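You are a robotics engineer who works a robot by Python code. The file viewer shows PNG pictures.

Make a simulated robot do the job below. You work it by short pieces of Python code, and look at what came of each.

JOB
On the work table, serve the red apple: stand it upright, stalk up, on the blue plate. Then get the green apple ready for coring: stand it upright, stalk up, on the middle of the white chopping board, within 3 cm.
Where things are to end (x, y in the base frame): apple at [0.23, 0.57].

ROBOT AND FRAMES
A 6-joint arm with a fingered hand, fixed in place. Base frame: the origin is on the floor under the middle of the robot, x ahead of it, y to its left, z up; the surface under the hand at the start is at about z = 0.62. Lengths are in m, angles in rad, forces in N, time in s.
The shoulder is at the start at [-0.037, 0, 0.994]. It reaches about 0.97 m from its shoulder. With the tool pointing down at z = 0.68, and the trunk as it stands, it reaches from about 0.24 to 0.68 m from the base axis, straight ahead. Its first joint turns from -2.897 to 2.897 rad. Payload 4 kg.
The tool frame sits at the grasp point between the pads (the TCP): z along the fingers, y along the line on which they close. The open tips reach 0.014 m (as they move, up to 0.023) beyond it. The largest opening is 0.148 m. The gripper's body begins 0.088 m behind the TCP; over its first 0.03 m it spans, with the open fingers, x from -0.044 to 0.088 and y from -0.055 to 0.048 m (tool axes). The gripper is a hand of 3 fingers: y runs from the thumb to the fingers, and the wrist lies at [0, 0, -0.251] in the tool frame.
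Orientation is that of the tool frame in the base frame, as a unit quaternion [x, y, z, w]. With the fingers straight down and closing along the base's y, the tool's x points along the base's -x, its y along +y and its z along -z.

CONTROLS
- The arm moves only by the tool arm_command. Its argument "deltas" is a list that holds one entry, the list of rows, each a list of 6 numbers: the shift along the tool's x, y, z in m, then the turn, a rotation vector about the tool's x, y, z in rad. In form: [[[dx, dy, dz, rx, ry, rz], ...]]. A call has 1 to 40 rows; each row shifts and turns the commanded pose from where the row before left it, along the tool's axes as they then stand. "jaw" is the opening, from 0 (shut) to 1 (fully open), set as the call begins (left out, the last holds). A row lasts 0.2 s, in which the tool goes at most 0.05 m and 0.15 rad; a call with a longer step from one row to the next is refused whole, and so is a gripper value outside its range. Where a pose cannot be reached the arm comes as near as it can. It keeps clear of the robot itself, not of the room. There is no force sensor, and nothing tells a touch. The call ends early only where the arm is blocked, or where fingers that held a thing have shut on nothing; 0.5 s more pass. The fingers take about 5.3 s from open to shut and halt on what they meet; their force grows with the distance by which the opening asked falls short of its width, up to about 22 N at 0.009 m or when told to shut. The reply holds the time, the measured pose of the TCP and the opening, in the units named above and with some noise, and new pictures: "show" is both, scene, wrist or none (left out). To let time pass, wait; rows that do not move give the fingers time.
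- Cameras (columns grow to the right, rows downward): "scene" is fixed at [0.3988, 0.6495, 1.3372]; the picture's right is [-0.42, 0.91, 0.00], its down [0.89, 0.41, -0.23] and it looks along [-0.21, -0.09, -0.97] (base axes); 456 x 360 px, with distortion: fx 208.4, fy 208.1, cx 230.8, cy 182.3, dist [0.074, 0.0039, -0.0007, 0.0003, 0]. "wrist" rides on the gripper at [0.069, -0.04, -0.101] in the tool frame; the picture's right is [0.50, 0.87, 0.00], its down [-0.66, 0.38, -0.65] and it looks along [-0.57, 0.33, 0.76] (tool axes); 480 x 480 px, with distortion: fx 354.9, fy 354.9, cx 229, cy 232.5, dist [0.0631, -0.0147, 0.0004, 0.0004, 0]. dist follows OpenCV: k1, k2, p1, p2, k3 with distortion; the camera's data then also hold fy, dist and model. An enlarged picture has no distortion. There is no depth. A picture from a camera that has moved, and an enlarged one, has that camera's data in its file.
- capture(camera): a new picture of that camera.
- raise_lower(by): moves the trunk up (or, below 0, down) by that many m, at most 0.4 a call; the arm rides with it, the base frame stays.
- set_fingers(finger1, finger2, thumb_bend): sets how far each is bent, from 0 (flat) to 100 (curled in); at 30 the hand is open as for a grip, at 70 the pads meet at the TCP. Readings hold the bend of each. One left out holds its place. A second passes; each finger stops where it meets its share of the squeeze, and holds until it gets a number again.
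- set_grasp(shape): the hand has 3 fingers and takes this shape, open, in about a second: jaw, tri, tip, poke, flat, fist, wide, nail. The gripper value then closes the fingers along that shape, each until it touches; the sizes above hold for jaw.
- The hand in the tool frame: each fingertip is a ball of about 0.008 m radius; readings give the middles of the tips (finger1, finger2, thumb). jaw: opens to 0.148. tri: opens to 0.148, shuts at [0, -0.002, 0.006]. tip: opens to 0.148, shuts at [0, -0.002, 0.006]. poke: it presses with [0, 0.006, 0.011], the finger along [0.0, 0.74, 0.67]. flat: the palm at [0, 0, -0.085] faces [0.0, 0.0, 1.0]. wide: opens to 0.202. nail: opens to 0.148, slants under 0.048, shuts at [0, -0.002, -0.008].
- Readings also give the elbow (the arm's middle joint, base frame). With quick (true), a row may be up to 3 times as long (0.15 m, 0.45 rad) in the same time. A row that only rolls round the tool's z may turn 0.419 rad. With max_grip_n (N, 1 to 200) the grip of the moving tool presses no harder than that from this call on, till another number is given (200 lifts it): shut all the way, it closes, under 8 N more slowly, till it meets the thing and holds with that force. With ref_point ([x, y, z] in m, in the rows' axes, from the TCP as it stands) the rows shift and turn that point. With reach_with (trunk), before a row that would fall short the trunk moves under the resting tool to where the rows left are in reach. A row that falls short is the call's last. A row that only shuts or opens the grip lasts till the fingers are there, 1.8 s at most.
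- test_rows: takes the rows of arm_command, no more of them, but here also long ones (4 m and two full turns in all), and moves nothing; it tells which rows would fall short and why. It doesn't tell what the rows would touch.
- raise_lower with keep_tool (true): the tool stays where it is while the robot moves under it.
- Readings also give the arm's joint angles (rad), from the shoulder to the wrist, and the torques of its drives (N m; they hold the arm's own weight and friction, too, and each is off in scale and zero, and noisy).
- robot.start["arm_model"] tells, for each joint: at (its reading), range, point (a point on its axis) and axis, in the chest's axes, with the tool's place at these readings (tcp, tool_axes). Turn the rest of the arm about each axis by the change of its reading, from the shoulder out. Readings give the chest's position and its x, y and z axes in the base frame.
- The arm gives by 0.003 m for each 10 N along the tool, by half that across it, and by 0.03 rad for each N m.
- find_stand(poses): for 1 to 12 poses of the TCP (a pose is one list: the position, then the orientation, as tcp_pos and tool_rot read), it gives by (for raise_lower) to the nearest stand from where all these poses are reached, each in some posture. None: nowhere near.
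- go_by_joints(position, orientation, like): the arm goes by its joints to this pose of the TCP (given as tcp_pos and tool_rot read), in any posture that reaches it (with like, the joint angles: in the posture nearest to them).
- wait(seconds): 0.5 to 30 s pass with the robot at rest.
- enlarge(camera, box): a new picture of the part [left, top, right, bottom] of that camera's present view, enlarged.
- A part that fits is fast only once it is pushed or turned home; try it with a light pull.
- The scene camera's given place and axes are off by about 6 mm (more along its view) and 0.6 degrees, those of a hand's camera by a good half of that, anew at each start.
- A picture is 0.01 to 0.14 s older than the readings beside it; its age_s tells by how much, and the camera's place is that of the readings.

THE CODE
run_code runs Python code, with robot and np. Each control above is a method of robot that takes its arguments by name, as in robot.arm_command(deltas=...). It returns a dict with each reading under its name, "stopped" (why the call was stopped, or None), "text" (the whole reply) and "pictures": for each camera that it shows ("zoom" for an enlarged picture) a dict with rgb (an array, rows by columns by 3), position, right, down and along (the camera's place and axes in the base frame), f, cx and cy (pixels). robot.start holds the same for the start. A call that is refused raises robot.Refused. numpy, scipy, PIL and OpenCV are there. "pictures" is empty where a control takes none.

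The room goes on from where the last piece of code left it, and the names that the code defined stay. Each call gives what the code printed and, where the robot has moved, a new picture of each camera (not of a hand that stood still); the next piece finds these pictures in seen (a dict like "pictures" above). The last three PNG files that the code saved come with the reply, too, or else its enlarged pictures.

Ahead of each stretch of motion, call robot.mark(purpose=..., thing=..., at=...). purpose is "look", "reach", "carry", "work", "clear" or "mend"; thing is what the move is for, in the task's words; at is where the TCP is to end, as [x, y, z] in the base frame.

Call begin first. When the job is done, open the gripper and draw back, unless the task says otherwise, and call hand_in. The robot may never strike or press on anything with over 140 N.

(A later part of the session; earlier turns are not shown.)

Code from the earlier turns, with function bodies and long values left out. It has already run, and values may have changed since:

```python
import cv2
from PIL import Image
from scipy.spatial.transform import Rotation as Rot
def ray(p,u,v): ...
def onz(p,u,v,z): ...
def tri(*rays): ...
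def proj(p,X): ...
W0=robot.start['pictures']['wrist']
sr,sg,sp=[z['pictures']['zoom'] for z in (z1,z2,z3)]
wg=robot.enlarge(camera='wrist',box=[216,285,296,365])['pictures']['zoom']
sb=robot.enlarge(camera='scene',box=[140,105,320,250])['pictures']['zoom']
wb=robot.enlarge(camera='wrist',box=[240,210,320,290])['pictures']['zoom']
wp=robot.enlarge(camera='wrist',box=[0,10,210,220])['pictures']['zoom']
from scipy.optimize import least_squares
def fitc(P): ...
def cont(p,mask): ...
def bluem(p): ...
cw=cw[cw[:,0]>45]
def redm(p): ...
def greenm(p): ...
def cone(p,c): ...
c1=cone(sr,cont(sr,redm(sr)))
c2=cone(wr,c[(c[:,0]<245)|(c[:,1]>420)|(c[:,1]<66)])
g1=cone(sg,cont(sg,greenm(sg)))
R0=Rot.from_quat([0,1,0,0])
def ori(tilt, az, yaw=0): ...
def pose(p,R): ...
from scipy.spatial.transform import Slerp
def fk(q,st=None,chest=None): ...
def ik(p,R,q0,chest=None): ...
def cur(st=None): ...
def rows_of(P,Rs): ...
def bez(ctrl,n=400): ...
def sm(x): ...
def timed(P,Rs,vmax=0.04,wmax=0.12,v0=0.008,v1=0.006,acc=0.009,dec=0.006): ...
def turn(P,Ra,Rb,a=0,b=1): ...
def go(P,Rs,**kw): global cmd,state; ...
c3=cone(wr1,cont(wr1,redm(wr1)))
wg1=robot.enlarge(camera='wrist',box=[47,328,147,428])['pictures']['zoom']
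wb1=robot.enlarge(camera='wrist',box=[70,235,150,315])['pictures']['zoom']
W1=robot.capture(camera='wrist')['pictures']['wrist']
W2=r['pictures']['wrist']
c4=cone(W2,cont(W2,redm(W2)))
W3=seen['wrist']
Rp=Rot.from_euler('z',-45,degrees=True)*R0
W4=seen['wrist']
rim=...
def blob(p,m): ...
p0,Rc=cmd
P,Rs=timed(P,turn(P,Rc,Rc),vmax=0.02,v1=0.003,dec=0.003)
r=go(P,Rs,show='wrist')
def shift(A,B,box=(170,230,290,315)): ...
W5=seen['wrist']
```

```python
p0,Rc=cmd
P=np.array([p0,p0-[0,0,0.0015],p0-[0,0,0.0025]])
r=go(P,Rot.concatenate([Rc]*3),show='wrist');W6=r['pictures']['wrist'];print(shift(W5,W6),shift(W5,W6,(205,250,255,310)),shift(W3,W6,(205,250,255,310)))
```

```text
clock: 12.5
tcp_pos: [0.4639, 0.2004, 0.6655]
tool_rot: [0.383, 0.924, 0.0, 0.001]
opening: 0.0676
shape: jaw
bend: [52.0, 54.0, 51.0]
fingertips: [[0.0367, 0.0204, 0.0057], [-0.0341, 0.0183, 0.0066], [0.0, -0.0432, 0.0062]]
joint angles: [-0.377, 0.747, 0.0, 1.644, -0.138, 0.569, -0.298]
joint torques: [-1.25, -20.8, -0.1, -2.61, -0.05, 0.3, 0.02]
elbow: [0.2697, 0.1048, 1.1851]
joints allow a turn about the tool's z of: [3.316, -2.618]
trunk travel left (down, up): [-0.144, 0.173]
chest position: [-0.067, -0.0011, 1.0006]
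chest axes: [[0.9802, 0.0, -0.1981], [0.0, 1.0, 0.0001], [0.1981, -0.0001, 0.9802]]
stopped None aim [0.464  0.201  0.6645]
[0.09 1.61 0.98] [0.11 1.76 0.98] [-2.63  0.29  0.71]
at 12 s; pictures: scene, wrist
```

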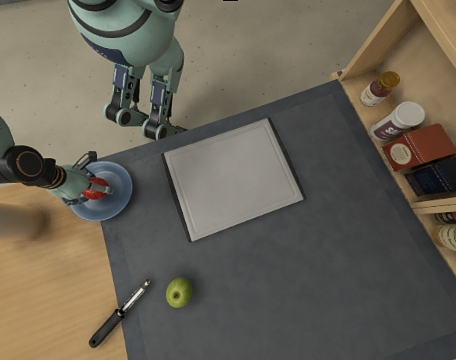

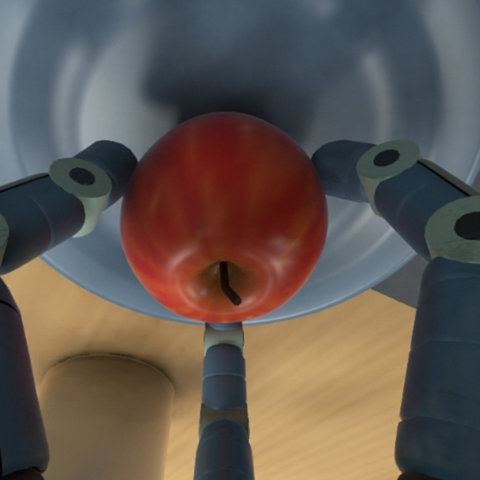

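```python
robot.mark(purpose='clear',thing='red apple',at=[0.464,0.205,0.76])
r=robot.arm_command(deltas=[[[0]*6]],jaw=0.66,show='wrist');state=r;print(r['text'])
W7=r['pictures']['wrist']
p,R=cur()
def toolray(W,u,v):
    o,d=ray(W,u,v);return R.inv().apply(o-p),R.inv().apply(d)
# finger joints (thumb plane x=0; side face about 9 mm toward the camera)
for uv in [(37,158),(82,176)]:
    o,d=toolray(W7,*uv);print(o+d*(0.009-o[0])/d[0])
n=np.array([0.5,-0.866,0]);e=np.array([0.866,0.5,0])
for uv in [(438,144),(386,158),(475,225)]:
    o,d=toolray(W7,*uv);X=o+d*(0.009-o@n)/(d@n);print('r,z',X@e,X[2])
print('corer end',tri(ray(W0,197,303),ray(W1,16,347)),tri(ray(W0,197,303),ray(W1,16,347),ray(sg,43,116)))
print([onz(sg,*q,0.637)-onz(sg,228,186,0.665) for q in [(29,101),(59,127),(0,133),(0,190)]])
```

```text
clock: 13.7
tcp_pos: [0.4639, 0.2017, 0.6635]
tool_rot: [0.383, 0.924, 0.0, 0.001]
opening: 0.0969
shape: jaw
bend: [44.0, 44.0, 44.0]
fingertips: [[0.0495, 0.0269, 0.0055], [-0.0485, 0.0279, 0.0055], [0.0002, -0.0571, 0.0056]]
joint angles: [-0.377, 0.75, 0.0, 1.644, -0.138, 0.565, -0.298]
joint torques: [-1.38, -23.46, -0.16, -4.21, -0.06, 0.0, 0.0]
elbow: [0.2688, 0.1031, 1.1852]
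joints allow a turn about the tool's z of: [3.316, -2.618]
trunk travel left (down, up): [-0.144, 0.173]
chest position: [-0.0669, -0.001, 1.0006]
chest axes: [[0.9801, 0.0, -0.1983], [0.0, 1.0, 0.0], [0.1983, 0.0, 0.9801]]
[ 0.009      -0.0584685  -0.02513197]
[ 0.009      -0.04834638 -0.02467484]
r,z 0.061188724109923674 -0.020916796797463305
r,z 0.05030589225578129 -0.01758468459264366
r,z 0.05630721029927667 -0.048242455245644036
corer end (array([0.65026915, 0.48516196, 0.63785893]), [0.0003401910696363195, 0.0003401910696363016]) (array([0.6362496 , 0.48386122, 0.64549656]), [0.004996673616630866, 0.0020187626704824073, 0.00352575366242236])
[array([ 0.01607362, -0.11093322, -0.028     ]), array([ 0.02030239, -0.09143024, -0.028     ]), array([ 0.03490846, -0.11664757, -0.028     ]), array([ 0.05739539, -0.10362473, -0.028     ])]
at 14 s; pictures: scene, wrist
```

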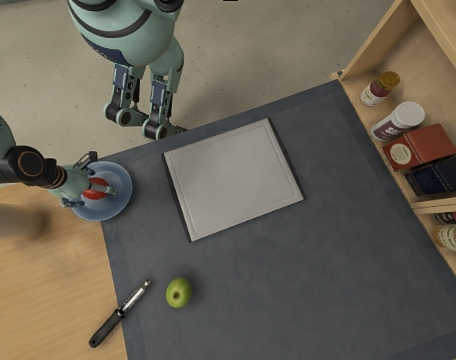

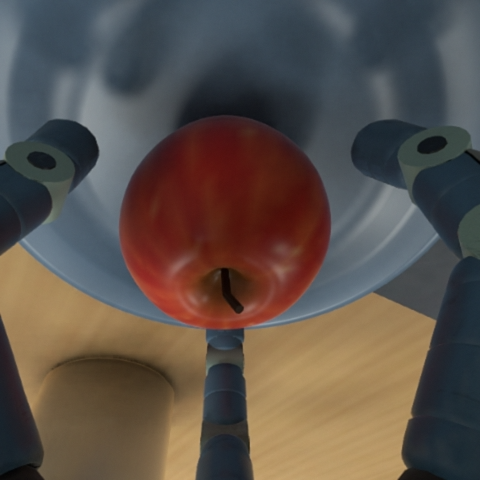

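```python
G=np.array([0.620,0.5825,0.663])
def gori(t,az): return ori(t,az,az-150)
cor=np.array([[0.643,0.485,0.637]+s*np.array([0.92,-0.39,0]) for s in np.linspace(0,0.2,30)])
def fingerpts(p,R,r0=0.057):
    out=[]
    for a in (30,150,-90):
        e=np.array([np.cos(np.radians(a)),np.sin(np.radians(a)),0])
        K=[(r0,0.006),(r0+0.004,-0.023),(r0+0.008,-0.052),(0.04,-0.10)]
        for k in range(3):
            for s in np.linspace(0,1,5):
                rr,zz=np.array(K[k])*(1-s)+np.array(K[k+1])*s;out.append(p+R.apply(e*rr+[0,0,zz]))
    return np.array(out)
for t in (42,44,46):
    for az in (30,36,42):
        R=gori(t,az);p=G-0.002*R.as_matrix()[:,2]
        q,e=ik(p,R,[-0.7,1.3,0,0.6,0,0.3,1.2]);F=fingerpts(p,R)
        print(t,az,np.round(q,2),round(e,4),'corer',round(np.min(np.linalg.norm(F[:,None]-cor[None],axis=2))-0.024,3),'zmin',round(F[:,2].min()-0.008,3))
B=np.array([0.231,0.573,0.674])
for az in (40,50,55,60,65,70,80,90):
    R=gori(44,az);q,e=ik(B,R,[-1.1,0.9,0,1.7,0,-0.5,1.2]);print(az,np.round(q,2),round(e,4))
```

```text
42 30 [-0.76  1.53  0.    0.21 -0.47  0.57  1.53] 0.0042 corer 0.023 zmin 0.633
42 36 [-0.73  1.52  0.    0.21 -0.32  0.54  1.3 ] 0.0013 corer 0.021 zmin 0.633
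42 42 [-0.71  1.52  0.    0.21 -0.14  0.53  1.06] 0.0005 corer 0.019 zmin 0.633
44 30 [-0.76  1.51  0.    0.26 -0.54  0.51  1.59] 0.0 corer 0.023 zmin 0.632
44 36 [-0.73  1.44  0.    0.41 -0.42  0.4   1.41] 0.0 corer 0.02 zmin 0.632
44 42 [-0.71  1.42  0.    0.44 -0.19  0.37  1.11] 0.0 corer 0.019 zmin 0.632
46 30 [-0.76  1.43  0.    0.44 -0.71  0.4   1.77] 0.0 corer 0.022 zmin 0.632
46 36 [-0.73  1.4   0.    0.51 -0.54  0.31  1.53] 0.0 corer 0.02 zmin 0.632
46 42 [-0.7   1.38  0.    0.53 -0.23  0.27  1.15] 0.0 corer 0.018 zmin 0.632
40 [-1.24  0.93  0.    1.82  0.92 -0.65  0.5 ] 0.0
50 [-1.18  0.9   0.    1.87  0.64 -0.59  0.58] 0.0
55 [-1.15  0.89  0.    1.89  0.5  -0.56  0.62] 0.0
60 [-1.12  0.88  0.    1.9   0.34 -0.53  0.67] 0.0
65 [-1.09  0.88  0.    1.9   0.18 -0.51  0.72] 0.0
70 [-1.06  0.87  0.    1.9   0.01 -0.48  0.79] 0.0
80 [-1.    0.87  0.    1.87 -0.37 -0.44  0.97] 0.0
90 [-0.94  0.87  0.    1.82 -0.81 -0.42  1.22] 0.0
at 14 s; pictures: none, as the robot has not moved
```

```python
def qs(P,Rs,q0):
    q=np.array(q0,float);out=[]
    for p,R in zip(P,Rs):
        q,e=ik(p,R,q);out.append(q);print(np.round(p,3),np.round(q[[0,1,3,4,5,6]],2),round(e,4))
    return np.array(out)
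p0,Rc=cmd
AZ=43
Rg=gori(45,AZ);d=Rg.as_matrix()[:,2]
Rpre=gori(36,AZ);pre=G-0.085*gori(38,AZ).as_matrix()[:,2]
up=p0+[0,0,0.055]
Pa=bez([p0,up],60);Pb=bez([up,up+[0,0,0.07],[0.49,0.33,0.81],pre-0.06*Rpre.as_matrix()[:,2],pre])
P=np.vstack([Pa,Pb[1:]])
s=np.r_[0,np.cumsum(np.linalg.norm(np.diff(P,axis=0),axis=1))]
f=sm((s-0.06)/(s[-1]-0.06));g=np.clip((s-0.08)/(s[-1]-0.08),0,1)**1.6
Rs=Rot.concatenate([ori(36*gi,AZ,-45+(AZ-150+45)*fi) for fi,gi in zip(f,g)])
P,Rs=timed(P,Rs);print(len(P))
Q=qs(P,Rs,state['joint angles'])
print(robot.test_rows(deltas=[rows_of(P,Rs)])['text'])
PA,RA=P,Rs
P=bez([pre,G]);P,Rs=timed(P,Slerp([0,1],Rot.concatenate([Rpre,Rg]))(np.linspace(0,1,400)),vmax=0.025);Q2=qs(P,Rs,Q[-1])
```

```text
19
[0.464 0.201 0.665] [-0.38  0.75  1.64 -0.14  0.57 -0.3 ] 0.0
[0.464 0.201 0.676] [-0.38  0.72  1.65 -0.13  0.59 -0.3 ] 0.0
[0.464 0.201 0.697] [-0.38  0.68  1.66 -0.13  0.62 -0.3 ] 0.0
[0.464 0.201 0.725] [-0.39  0.63  1.67 -0.12  0.67 -0.31] 0.0
[0.468 0.219 0.756] [-0.42  0.59  1.63 -0.12  0.74 -0.26] 0.0
[0.476 0.252 0.774] [-0.47  0.6   1.56 -0.11  0.78 -0.15] 0.0
[0.485 0.287 0.782] [-0.51  0.62  1.48 -0.11  0.8  -0.  ] 0.0
[0.494 0.317 0.785] [-0.55  0.65  1.42 -0.11  0.8   0.14] 0.0
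[0.502 0.344 0.786] [-0.57  0.68  1.37 -0.11  0.78  0.27] 0.0
[0.51  0.37  0.786] [-0.6   0.71  1.32 -0.12  0.76  0.4 ] 0.0
[0.518 0.395 0.784] [-0.62  0.75  1.27 -0.12  0.74  0.53] 0.0
[0.526 0.42  0.781] [-0.64  0.79  1.22 -0.13  0.7   0.66] 0.0
[0.535 0.446 0.776] [-0.66  0.83  1.16 -0.14  0.66  0.79] 0.0
[0.545 0.472 0.77 ] [-0.68  0.88  1.1  -0.15  0.61  0.9 ] 0.0
[0.555 0.496 0.763] [-0.7   0.93  1.05 -0.16  0.56  0.99] 0.0
[0.564 0.517 0.754] [-0.71  0.98  0.99 -0.18  0.51  1.06] 0.0
[0.572 0.533 0.745] [-0.72  1.03  0.94 -0.19  0.46  1.1 ] 0.0
[0.578 0.542 0.736] [-0.72  1.06  0.91 -0.2   0.42  1.12] 0.0
[0.582 0.547 0.73 ] [-0.72  1.08  0.89 -0.21  0.39  1.13] 0.0
every row is in reach
fingertips at the last pose, as now bent (base frame): [[0.618, 0.58, 0.758], [0.601, 0.498, 0.708], [0.535, 0.57, 0.708]]
[0.582 0.547 0.73 ] [-0.72  1.08  0.89 -0.21  0.39  1.13] 0.0
[0.586 0.551 0.722] [-0.71  1.11  0.86 -0.21  0.37  1.13] 0.0
[0.594 0.558 0.708] [-0.71  1.17  0.8  -0.21  0.35  1.12] 0.0
[0.604 0.567 0.692] [-0.71  1.24  0.71 -0.2   0.32  1.11] 0.0
[0.611 0.574 0.678] [-0.7   1.31  0.62 -0.18  0.31  1.09] 0.0
[0.617 0.579 0.669] [-0.7   1.37  0.53 -0.16  0.32  1.07] 0.0
[0.62  0.582 0.663] [-0.7   1.42  0.45 -0.15  0.34  1.06] 0.0
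at 14 s; pictures: scene, wrist
```

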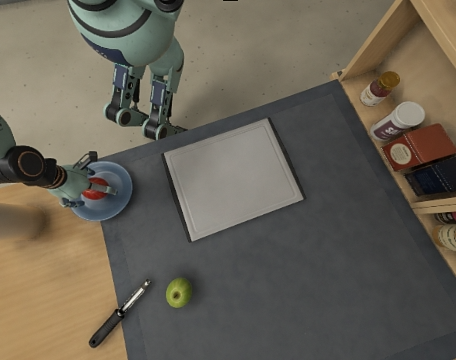

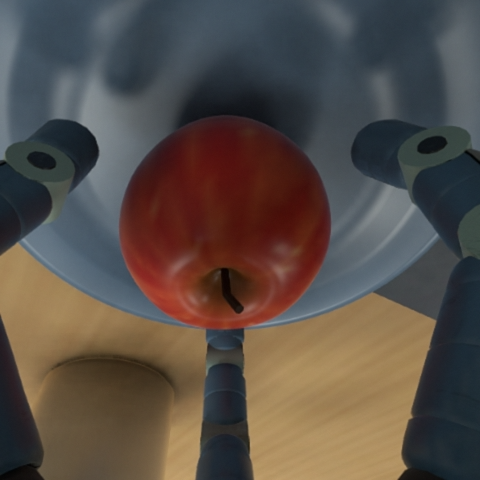

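```python
robot.mark(purpose='reach',thing='green apple',at=[float(x) for x in G])
r=go(PA,RA,show='wrist')
W8=robot.capture(camera='wrist')['pictures']['wrist']
u,v=proj(W8,G);print(u,v)
wg2=robot.enlarge(camera='wrist',box=[int(u-100),int(max(0,v-100)),int(u+100),int(max(0,v-100))+200])['pictures']['zoom']
sp6=robot.enlarge(camera='scene',box=[62,155,138,225])['pictures']['zoom']
```

```text
clock: 17.8
tcp_pos: [0.5826, 0.5482, 0.7299]
tool_rot: [0.764, 0.567, 0.306, -0.036]
opening: 0.0977
shape: jaw
bend: [44.0, 44.0, 44.0]
fingertips: [[0.0495, 0.0269, 0.0055], [-0.0485, 0.0279, 0.0055], [0.0002, -0.0571, 0.0056]]
joint angles: [-0.716, 1.084, 0.0, 0.887, -0.201, 0.398, 1.119]
joint torques: [-3.66, -28.63, 0.16, -6.63, 0.08, -0.67, -0.05]
elbow: [0.2498, 0.227, 1.0806]
joints allow a turn about the tool's z of: [1.92, -4.014]
trunk travel left (down, up): [-0.144, 0.173]
chest position: [-0.0669, -0.0011, 1.0006]
chest axes: [[0.9801, 0.0, -0.1983], [0.0, 1.0, 0.0001], [0.1983, -0.0001, 0.9801]]
stopped None aim [0.5817 0.5468 0.73  ]
234.192899328642 115.40446772234488
at 18 s; pictures: scene, wrist, 066_zoom.png, 067_zoom.png
```

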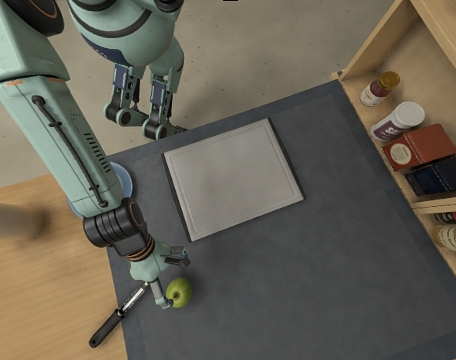

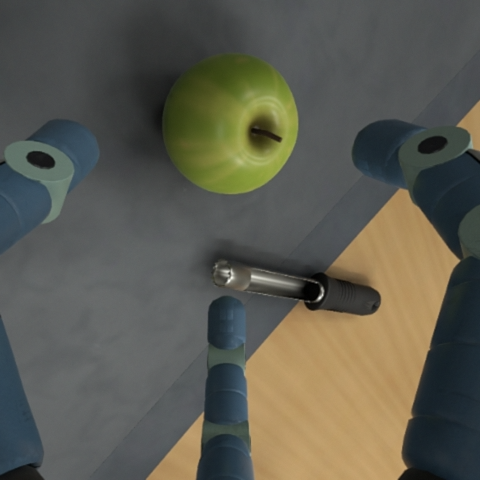

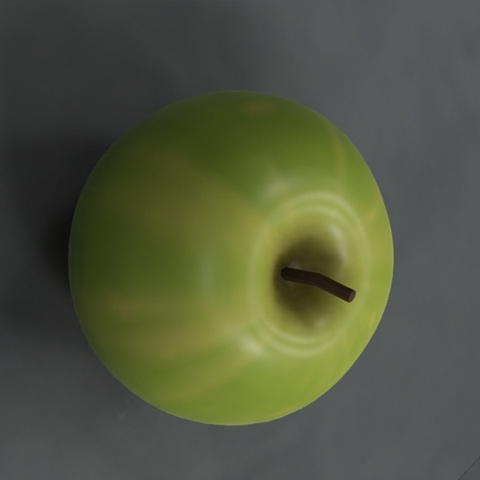

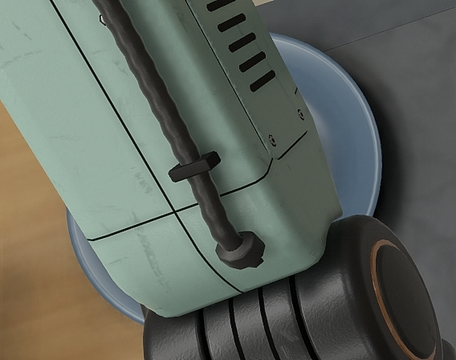

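```python
def greenm2(p):
    a=p['rgb'].astype(float);a=cv2.GaussianBlur(a,(0,0),1);return (a[...,1]>1.25*a[...,2]+2)&(a[...,1]>=a[...,0]-8)
off=np.array([0.0038,0.001,0.0015])
def corr(k,R): return (k[0]+R.apply(off),k[1])
c=cont(wg,greenm2(wg));g2=cone(wg,c[((c[:,0]>180)|(c[:,1]<240))&(c[:,1]<400)])
hull=lambda c:cv2.convexHull(c.astype(np.float32))[:,0,:]
g3=cone(wg1,hull(cont(wg1,greenm2(wg1))));g4=cone(wg2,hull(cont(wg2,greenm2(wg2))))
p,R8=cur()
X,e=tri(g2[0],g3[0],g4[0]);print(X,e)
X,e=tri(corr(g2[0],R0),corr(g3[0],R0),corr(g4[0],R8));print(X,e,[np.sin(np.array(k[1:]))*np.linalg.norm(X-k[0][0]) for k in (g2,g3,g4)])
print('stalk',tri(corr(ray(wg,233,393),R0),corr(ray(wg1,178,414),R0),corr(ray(wg2,352,296),R8)))
print('scratch',tri(corr(ray(wg,119,79),R0),corr(ray(wg1,130,46),R0),corr(ray(wg2,123,415),R8)))
print('corer',tri(corr(ray(W0,197,303),R0),corr(ray(W1,16,347),R0),corr(ray(W8,221,273),R8)))
```

```text
[0.61624338 0.57806877 0.6681112 ] [0.002457331136584418, 0.0031146594030084605, 0.002234899334321201]
[0.61996821 0.58162713 0.66282702] [0.0009336772617403837, 0.0019818869551726896, 0.0024133974078668413] [array([0.03642029, 0.02830576, 0.03851173]), array([0.03683727, 0.034965  , 0.04054015]), array([0.03603879, 0.03543392, 0.03651623])]
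stalk (array([0.6227741 , 0.57890448, 0.70500253]), [0.0011271551783642417, 0.0019850595658401945, 0.0017855133229173993])
scratch (array([0.61308179, 0.53984736, 0.62652644]), [0.0009546103560842792, 0.0023018905612228902, 0.0024581782347983952])
corer (array([0.63904317, 0.48395429, 0.64170045]), [0.001183154671718882, 0.0029670246089256087, 0.002078045300652613])
at 18 s; pictures: none, as the robot has not moved
```

```python
c5=cone(W5,hull(cont(W5,redm(W5))));c6=cone(W3,hull(cont(W3,redm(W3))))
feats={'stalk':[(ray(wg,233,393),R0),(ray(wg1,178,414),R0),(ray(wg2,352,296),R8)],
'scr':[(ray(wg,119,79),R0),(ray(wg1,130,46),R0),(ray(wg2,123,415),R8)],
'cor':[(ray(W0,197,303),R0),(ray(W1,16,347),R0),(ray(W8,221,273),R8)],
'green':[(g2[0],R0),(g3[0],R0),(g4[0],R8)],
'red':[(c2[0],R0),(c3[0],R0),(c4[0],R0)],
'corner':[(ray(wb,270,266),R0),(ray(wb1,252,286),R0),(ray(W2,77,384),R0)]}
sfe={'stalk':ray(sg,198,216),'scr':ray(sg,178,110),'cor':ray(sg,43,116),'green':g1[0],'red':c1[0],'corner':ray(sb,133,339)}
def cw_(k,R,x): return (k[0]+R.apply(x[:3]),Rot.from_rotvec(R.apply(x[3:6])).apply(k[1]))
def cs_(k,x): return (k[0]+x[6:9],Rot.from_rotvec(x[9:12]).apply(k[1]))
def pts(x): return {n:tri(*[cw_(k,R,x) for k,R in f],cs_(sfe[n],x))[0] for n,f in feats.items()}
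rimr=[(ray(W4,*q),Rp) for q in rim]+[(ray(wp,*q),R0) for q in cw[::len(cw)//13]]
def res(x):
    out=[];X=pts(x)
    for n,f in feats.items():
        w=0.001 if n in('cor','green','red') else 0.0007
        for o,d_ in [cw_(k,R,x) for k,R in f]+[cs_(sfe[n],x)]: out+=list(np.cross(X[n]-o,d_)/w)
    for k,R in rimr:
        o,d_=cw_(k,R,x);Y=o+d_*(x[14]-o[2])/d_[2];out.append((np.linalg.norm(Y[:2]-x[12:14])-x[15])/0.0015)
    out+=list((X['red'][:2]-[0.2548,0.5533])/0.001)
    return np.r_[out,x[:3]/0.0035,x[3:6]/0.006,x[6:9]/0.007,x[9:12]/0.01]
sol=least_squares(res,np.r_[np.zeros(12),0.464,0.201,0.64,0.1]);xc=sol.x
print(np.round(xc,4),np.sqrt(np.mean(sol.fun**2)))
for n,v in pts(xc).items(): print(n,np.round(v,4))
o,d_=cw_(g4[0],R8,xc)
for z in (0.66,0.662,0.664): print(o+d_*(z-o[2])/d_[2],np.sin(g4[1])*(z-o[2])/d_[2])
zb=pts(xc)['corner'][2];C=[]
for uv in [(57,121),(326,30),(416,232),(126,341)]:
    o,d_=cs_(ray(sb,*uv),xc);C.append(o+d_*(zb-o[2])/d_[2])
print(np.round(C,3),np.mean(C,0))
```

```text
[ 4.000e-03  9.000e-04  2.900e-03  5.100e-03  3.000e-03  3.700e-03
  3.400e-03 -2.200e-03 -7.700e-03  4.000e-04 -6.400e-03 -5.500e-03
  4.621e-01  2.019e-01  6.379e-01  1.001e-01] 0.43341968810306314
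stalk [0.627  0.5787 0.6988]
scr [0.6158 0.5387 0.6201]
cor [0.6415 0.4819 0.6359]
green [0.6235 0.5811 0.6564]
red [0.2548 0.5517 0.6661]
corner [0.4887 0.5464 0.6264]
[0.62160434 0.58111209 0.66      ] 0.03636221941813416
[0.62042273 0.581127   0.662     ] 0.035947769547176704
[0.61924111 0.58114191 0.664     ] 0.03553331967621926
[[ 0.266  0.313  0.626]
 [-0.025  0.609  0.626]
 [ 0.205  0.834  0.626]
 [ 0.495  0.539  0.626]] [0.23508849 0.57378607 0.6264134 ]
at 18 s; pictures: none, as the robot has not moved
```

```python
G=np.array([0.622,0.581,0.659])
uvec=Rg.apply([0.866,0.5,0])
tg=G-0.004*d+0.001*uvec
p0,Rc=cmd
P=bez([p0,tg]);P,Rs=timed(P,Slerp([0,1],Rot.concatenate([Rc,Rg]))(np.linspace(0,1,400)),vmax=0.022,v1=0.004,dec=0.004)
t=robot.test_rows(deltas=[rows_of(P,Rs)])['text'];print(len(P),t)
if t.startswith('every row'):
    r=go(P,Rs,show='none')
    W9=robot.capture(camera='wrist')['pictures']['wrist']
    p,R9=cur()
    g5=cone(W9,hull(cont(W9,greenm2(W9)&(W9['rgb'][...,1].astype(int)>W9['rgb'][...,2]*1.4))))
    X,e=tri(cw_(g4[0],R8,xc),cw_(g5[0],R9,xc));print(X,e,'in tool',R9.inv().apply(X-p),np.sin(np.array(g5[1:]))*np.linalg.norm(X-cw_(g5[0],R9,xc)[0]))
```

```text
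8 every row is in reach
fingertips at the last pose, as now bent (base frame): [[0.653, 0.61, 0.698], [0.643, 0.533, 0.638], [0.576, 0.605, 0.638]]
clock: 19.5
tcp_pos: [0.621, 0.5792, 0.6621]
tool_rot: [0.743, 0.549, 0.381, -0.044]
opening: 0.0977
shape: jaw
bend: [44.0, 44.0, 44.0]
fingertips: [[0.0495, 0.0269, 0.0055], [-0.0485, 0.0279, 0.0055], [0.0002, -0.0571, 0.0056]]
joint angles: [-0.695, 1.396, 0.0, 0.499, -0.134, 0.311, 1.04]
joint torques: [-4.57, -29.01, 0.04, -7.23, -0.04, -0.82, 0.06]
elbow: [0.2517, 0.2386, 0.9633]
joints allow a turn about the tool's z of: [1.92, -4.014]
trunk travel left (down, up): [-0.144, 0.173]
chest position: [-0.0669, -0.001, 1.0006]
chest axes: [[0.9801, 0.0, -0.1983], [0.0, 1.0, 0.0001], [0.1983, 0.0, 0.9801]]
stopped None aim [0.6204 0.5796 0.6625]
[0.62268963 0.58144076 0.65908666] [0.0005783288341502198, 0.0005783288341501124] in tool [ 8.27453101e-05 -5.10789663e-04  4.08513514e-03] [0.03650171 0.03596924 0.03709858]
at 20 s; pictures: scene, wrist
```

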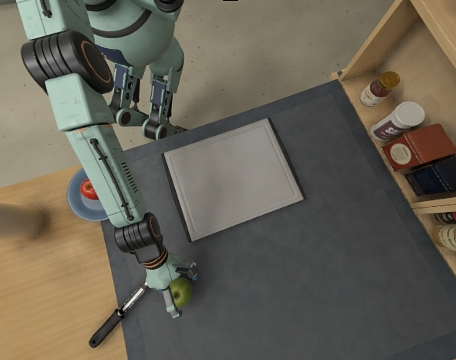

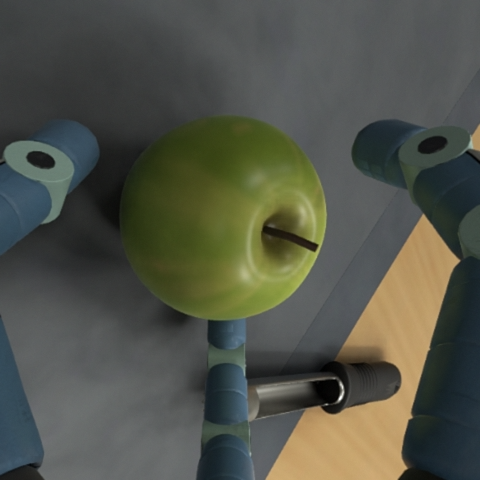

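```python
r=robot.arm_command(deltas=[[[0]*6]],jaw=0,max_grip_n=12,show='wrist');state=r;print(r['text']);W10=r['pictures']['wrist']
print(shift(W9,W10,(240,190,322,290)))
p0,Rc=cmd
Bt=np.array([0.232,0.572,p0[2]+0.008]);ab=Bt+[0,0,0.012]
P=bez([p0,p0+[-0.004,-0.003,0.075],[0.54,0.56,0.76],[0.29,0.58,0.77],ab+[0,0,0.065],ab])
# keep the fingers in the arm's plane (wrist roll near 0), turning only about the vertical
Cz=np.array(state['chest axes'])[2];sh=np.array(state['chest position'])+np.array(state['chest axes']).T@np.array([0.03,0,0])
from scipy.optimize import brentq
def azplane(p):
    n=np.cross(Cz,p-sh);return brentq(lambda a:gori(45,a).as_matrix()[:,2]@n,20,100)
s=np.r_[0,np.cumsum(np.linalg.norm(np.diff(P,axis=0),axis=1))]
az=np.array([azplane(p) for p in P]);az=az+(AZ-az[0])*(1-sm((s-0.005)/0.05));print(az[0],az[-1])
Rs=Rot.concatenate([gori(45,a) for a in az])
P,Rs=timed(P,Rs,vmax=0.035,v0=0.005,acc=0.005,v1=0.004,dec=0.005);print(len(P))
Q=qs(P,Rs,state['joint angles']);PB,RB=P,Rs
print(robot.test_rows(deltas=[rows_of(P,Rs)])['text'])
```

```text
clock: 21.3
tcp_pos: [0.6207, 0.5795, 0.6616]
tool_rot: [0.742, 0.549, 0.381, -0.045]
opening: 0.0677
shape: jaw
bend: [52.0, 52.0, 51.0]
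fingertips: [[0.0365, 0.022, 0.0052], [-0.0353, 0.0201, 0.0058], [0.0002, -0.0431, 0.0058]]
joint angles: [-0.695, 1.398, 0.0, 0.499, -0.136, 0.309, 1.04]
joint torques: [-3.57, -29.03, 0.19, -7.1, -0.05, -0.83, 0.05]
elbow: [0.2517, 0.2386, 0.9633]
joints allow a turn about the tool's z of: [1.92, -4.014]
trunk travel left (down, up): [-0.144, 0.173]
chest position: [-0.0668, -0.001, 1.0006]
chest axes: [[0.9801, 0.0, -0.1984], [0.0, 1.0, 0.0], [0.1984, 0.0, 0.9801]]
[0.57 1.35 0.97]
43.0 69.95154823689474
20
[0.62  0.58  0.663] [-0.7   1.4   0.48 -0.15  0.32  1.05] 0.0
[0.62  0.579 0.67 ] [-0.7   1.37  0.53 -0.15  0.31  1.06] 0.0
[0.617 0.578 0.681] [-0.7   1.32  0.6  -0.13  0.28  1.03] 0.0
[0.61  0.577 0.696] [-0.7   1.25  0.71 -0.06  0.25  0.94] 0.0
[0.595 0.575 0.711] [-0.71  1.17  0.85 -0.    0.2   0.86] 0.0
[0.572 0.574 0.725] [-0.72  1.08  1.   -0.    0.13  0.86] 0.0
[0.543 0.572 0.735] [-0.75  1.    1.15 -0.    0.06  0.86] 0.0
[0.51  0.572 0.743] [-0.77  0.93  1.29  0.07 -0.    0.78] 0.0
[0.477 0.571 0.748] [-0.8   0.87  1.41  0.   -0.06  0.84] 0.0
[0.443 0.572 0.751] [-0.83  0.83  1.52  0.   -0.11  0.84] 0.0
[0.409 0.572 0.752] [-0.87  0.79  1.61  0.   -0.16  0.83] 0.0
[0.375 0.572 0.752] [-0.9   0.76  1.69  0.   -0.21  0.82] 0.0
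[0.341 0.573 0.75 ] [-0.94  0.74  1.77  0.   -0.26  0.82] 0.0
[0.307 0.573 0.746] [-0.98  0.73  1.83  0.   -0.31  0.81] 0.0
[0.278 0.573 0.738] [-1.01  0.74  1.88  0.   -0.36  0.81] 0.0
[0.256 0.573 0.728] [-1.04  0.75  1.92  0.   -0.4   0.8 ] 0.0
[0.241 0.573 0.714] [-1.05  0.78  1.93  0.   -0.44  0.8 ] 0.0
[0.234 0.572 0.7  ] [-1.06  0.81  1.93  0.   -0.47  0.8 ] 0.0
[0.232 0.572 0.689] [-1.06  0.84  1.92  0.   -0.49  0.8 ] 0.0
[0.232 0.572 0.683] [-1.05  0.85  1.92  0.   -0.5   0.8 ] 0.0
every row is in reach
fingertips at the last pose, as now bent (base frame): [[0.244, 0.604, 0.708], [0.262, 0.551, 0.664], [0.194, 0.575, 0.663]]
at 21 s; pictures: scene, wrist
```

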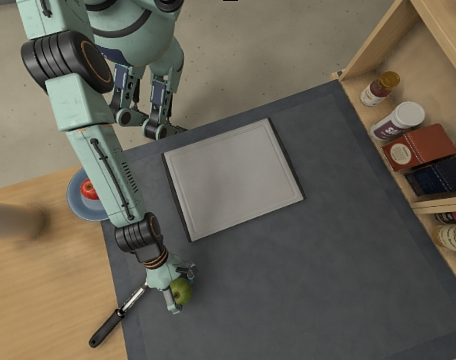

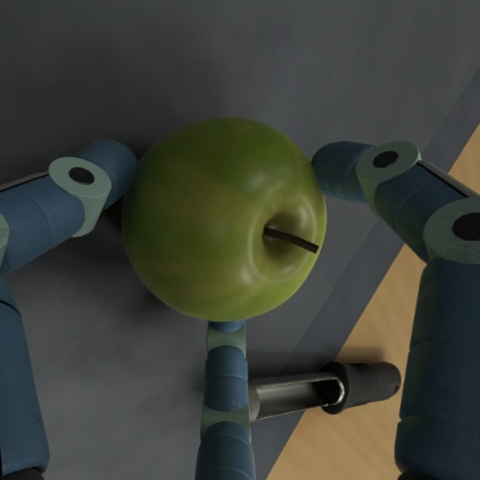

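```python
p0,Rc=cmd
ab=np.array([0.2315,0.571,p0[2]+0.013])
P0=bez([p0,p0+[-0.004,-0.003,0.075],[0.54,0.56,0.76],[0.29,0.58,0.77],ab+[0,0,0.075],ab])
s=np.r_[0,np.cumsum(np.linalg.norm(np.diff(P0,axis=0),axis=1))]
az=np.array([azplane(p) for p in P0]);az=az+(AZ-az[0])*(1-sm((s-0.005)/0.05))
R0s=Rot.concatenate([gori(45,a) for a in az])
best=None
for vm in (0.032,0.033,0.034,0.035,0.036,0.037):
    P,Rs=timed(P0,R0s,vmax=vm,v0=0.005,acc=0.005,v1=0.002,dec=0.004)
    q=np.array(state['joint angles']);w=[]
    for p,R in zip(P,Rs): q,e=ik(p,R,q);w.append(q[5])
    w=np.array(w);m=min(abs(w).min(),abs((w[1:]+w[:-1])/2).min())
    if best is None or m>best[0]: best=(m,P,Rs)
m,P,Rs=best;print(m,len(P))
t=robot.test_rows(deltas=[rows_of(P,Rs)])['text'];print(t)
if t.startswith('every row'):
    robot.mark(purpose='carry',thing='green apple',at=[0.2315,0.571,0.671])
    r=go(P,Rs,show='wrist');W11=r['pictures']['wrist'];print(shift(W10,W11,(240,190,322,290)))
```

```text
0.00996526434233222 21
every row is in reach
fingertips at the last pose, as now bent (base frame): [[0.244, 0.603, 0.7], [0.261, 0.55, 0.656], [0.193, 0.574, 0.656]]
clock: 25.7
tcp_pos: [0.2319, 0.5716, 0.675]
tool_rot: [0.595, 0.708, 0.357, -0.131]
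opening: 0.0677
shape: jaw
bend: [52.0, 53.0, 51.0]
fingertips: [[0.0365, 0.022, 0.0052], [-0.0353, 0.0201, 0.0058], [0.0002, -0.0431, 0.0058]]
joint angles: [-1.051, 0.869, 0.0, 1.911, 0.0, -0.504, 0.801]
joint torques: [-4.38, -23.87, -0.08, -3.86, -0.15, -1.02, 0.03]
elbow: [0.155, 0.2681, 1.1718]
joints allow a turn about the tool's z of: [2.094, -3.84]
trunk travel left (down, up): [-0.144, 0.173]
chest position: [-0.0668, -0.0009, 1.0006]
chest axes: [[0.9801, 0.0, -0.1984], [0.0, 1.0, -0.0001], [0.1984, 0.0001, 0.9801]]
stopped None aim [0.2315 0.571  0.6755]
[-0.19  0.65  0.69]
at 26 s; pictures: scene, wrist
```

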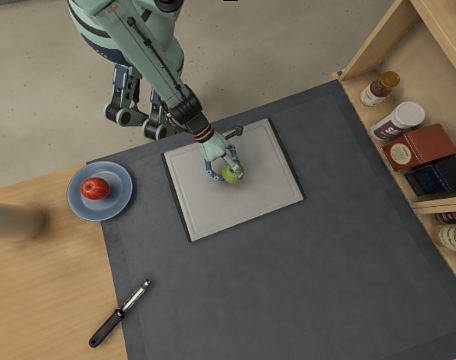

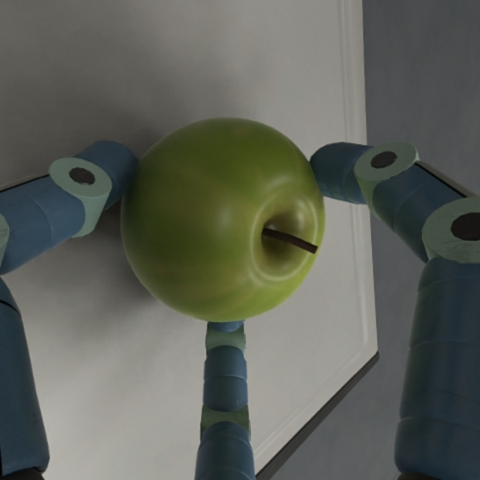

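```python
t0=np.array(state['joint torques'])
for step in (0.004,0.002,0.002):
    p0,Rc=cmd
    P=np.array([p0,p0-[0,0,step*0.55],p0-[0,0,step]])
    r=robot.arm_command(deltas=[rows_of(P,Rot.concatenate([Rc]*3))]);state=r;cmd=(P[-1],Rc)
    dt=np.array(r['joint torques'])-t0;print(P[-1],r['tcp_pos'],r['tool_rot'],np.round(dt,2))
    if dt[5]>0.22 or r['stopped']: break
```

```text
[0.2315     0.571      0.67153552] [0.2314, 0.5717, 0.6707] [0.595, 0.708, 0.357, -0.131] [ 0.8   1.35  0.5   1.3  -0.03  0.34  0.05]
at 26 s; pictures: scene, wrist
```

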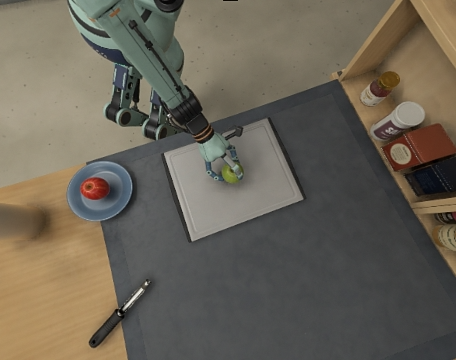

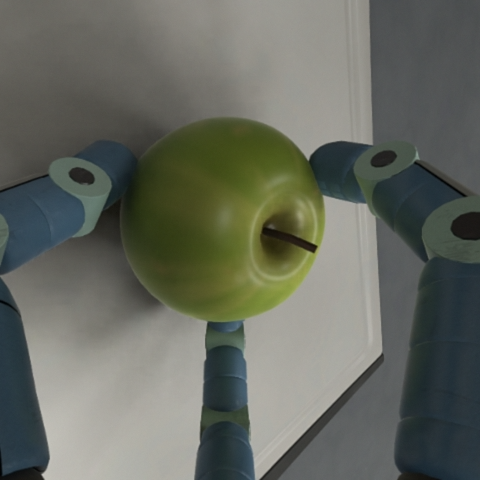

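```python
W12=seen['wrist'];print(shift(W11,W12,(240,190,322,290)),shift(W11,W12,(255,220,322,260)),shift(W10,W12,(255,220,322,260)),shift(W10,W11,(255,220,322,260)))
print('finger',shift(W11,W12,(40,145,115,230)),shift(W10,W11,(60,160,105,200)),shift(W11,W12,(365,145,410,180)),shift(W10,W11,(365,145,410,180)))
z=robot.enlarge(camera='scene',box=[200,145,264,200])
```

```text
[-0.32 -0.63  0.99] [-0.34 -0.66  0.99] [-0.96 -0.14  0.89] [-0.59  0.57  0.89]
finger [-0.37 -0.13  0.99] [0.52 0.49 0.97] [-0.31 -0.8   0.97] [-1.81  0.5   0.93]
at 26 s; pictures: 081_zoom.png
```

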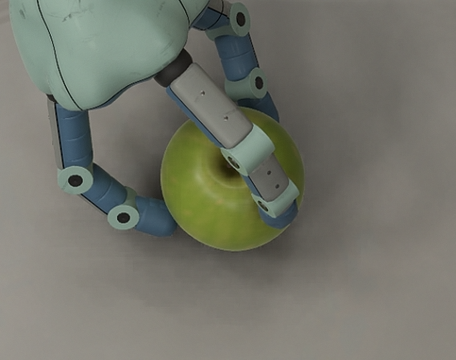

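```python
p0,Rc=cmd;dd=Rc.as_matrix()[:,2]
end=p0-0.11*dd+[0,0,0.075]
robot.mark(purpose='clear',thing='green apple',at=[float(x) for x in end])
P=bez([p0,p0-0.05*dd,p0-0.09*dd+[0,0,0.015],end])
s=np.r_[0,np.cumsum(np.linalg.norm(np.diff(P,axis=0),axis=1))]
P,Rs=timed(P,turn(P,Rc,Rc),vmax=0.035,v0=0.006,acc=0.006)
t=robot.test_rows(deltas=[rows_of(P,Rs)])['text'];print(t)
r=robot.arm_command(deltas=[[[0]*6]],jaw=0.68,show='wrist');state=r;print(r['opening'],r['tcp_pos'])
W13=r['pictures']['wrist'];Image.fromarray(W13['rgb']).save('released.png')
try: sh_=shift(W12,W13,(240,190,322,290))
except Exception as e: sh_=[99,99,0]
print(sh_)
if t.startswith('every row') and r['opening']>0.093 and np.hypot(sh_[0],sh_[1])<15 and sh_[2]>0.7:
    r=go(P,Rs)
```

```text
every row is in reach
fingertips at the last pose, as now bent (base frame): [[0.216, 0.53, 0.849], [0.234, 0.477, 0.805], [0.167, 0.501, 0.804]]
0.0994 [0.2313, 0.5716, 0.6704]
[1.51 1.94 0.95]
clock: 29.8
tcp_pos: [0.2052, 0.4991, 0.8224]
tool_rot: [0.596, 0.706, 0.359, -0.13]
opening: 0.0993
shape: jaw
bend: [43.0, 43.0, 44.0]
fingertips: [[0.049, 0.029, 0.0054], [-0.0507, 0.0292, 0.0068], [0.0, -0.0589, 0.0055]]
joint angles: [-1.084, 0.401, 0.0, 2.253, 0.068, -0.384, 0.759]
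joint torques: [-2.56, -15.82, 0.26, -4.19, -0.16, -0.68, 0.04]
elbow: [0.1119, 0.1612, 1.299]
joints allow a turn about the tool's z of: [2.269, -3.665]
trunk travel left (down, up): [-0.144, 0.173]
chest position: [-0.0669, -0.001, 1.0006]
chest axes: [[0.9801, 0.0, -0.1984], [0.0, 1.0, 0.0001], [0.1984, 0.0, 0.9801]]
stopped None aim [0.2047 0.498  0.8243]
at 30 s; pictures: scene, wrist, released.png
```

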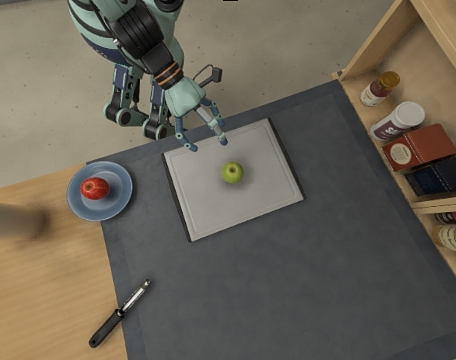

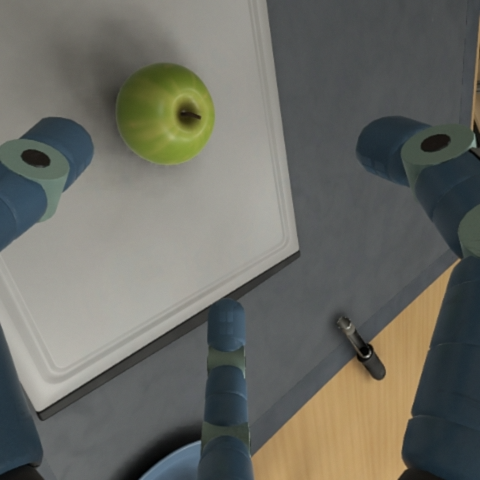

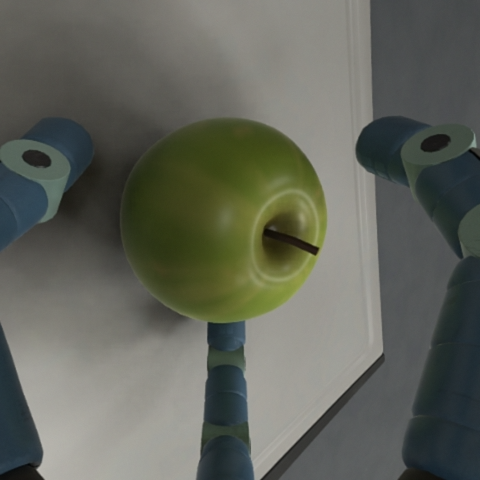

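```python
fr=robot.enlarge(camera='scene',box=[55,145,145,235])['pictures']['zoom']
fg=robot.enlarge(camera='scene',box=[203,143,263,203])['pictures']['zoom']
fb=robot.enlarge(camera='scene',box=[140,105,320,250])['pictures']['zoom']
for n,p,m,z in (('red',fr,lambda p:(p['rgb'][...,0].astype(int)>1.7*p['rgb'][...,1].astype(int)),0.660),('green',fg,greenm,0.666)):
    k=cone(p,hull(cont(p,m(p))));o,d_=cs_(k[0],xc);print(n,o+d_*(z-o[2])/d_[2])
print('plate',xc[12:14],'board',np.mean(C,0))
```

```text
red [0.46058575 0.19838915 0.66      ]
green [0.2327392 0.5749599 0.666    ]
plate [0.46209807 0.20191543] board [0.23508849 0.57378607 0.6264134 ]
at 30 s; pictures: 086_zoom.png, 087_zoom.png, 088_zoom.png
```

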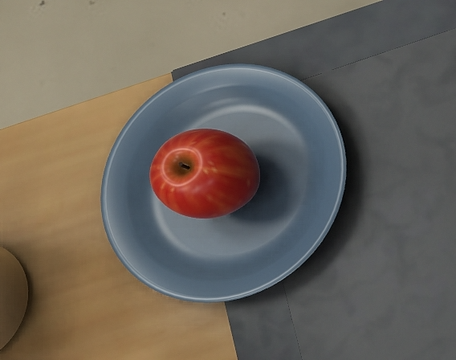

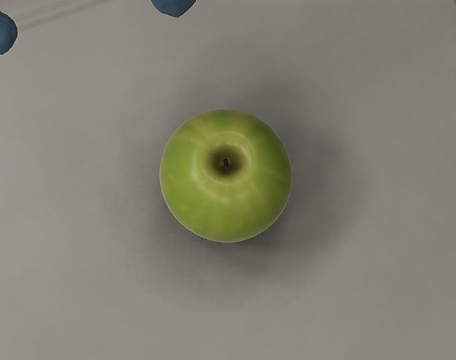

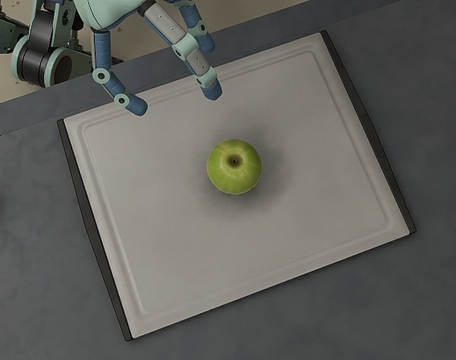

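Request:
hand_in()

```text
Handed in.
```

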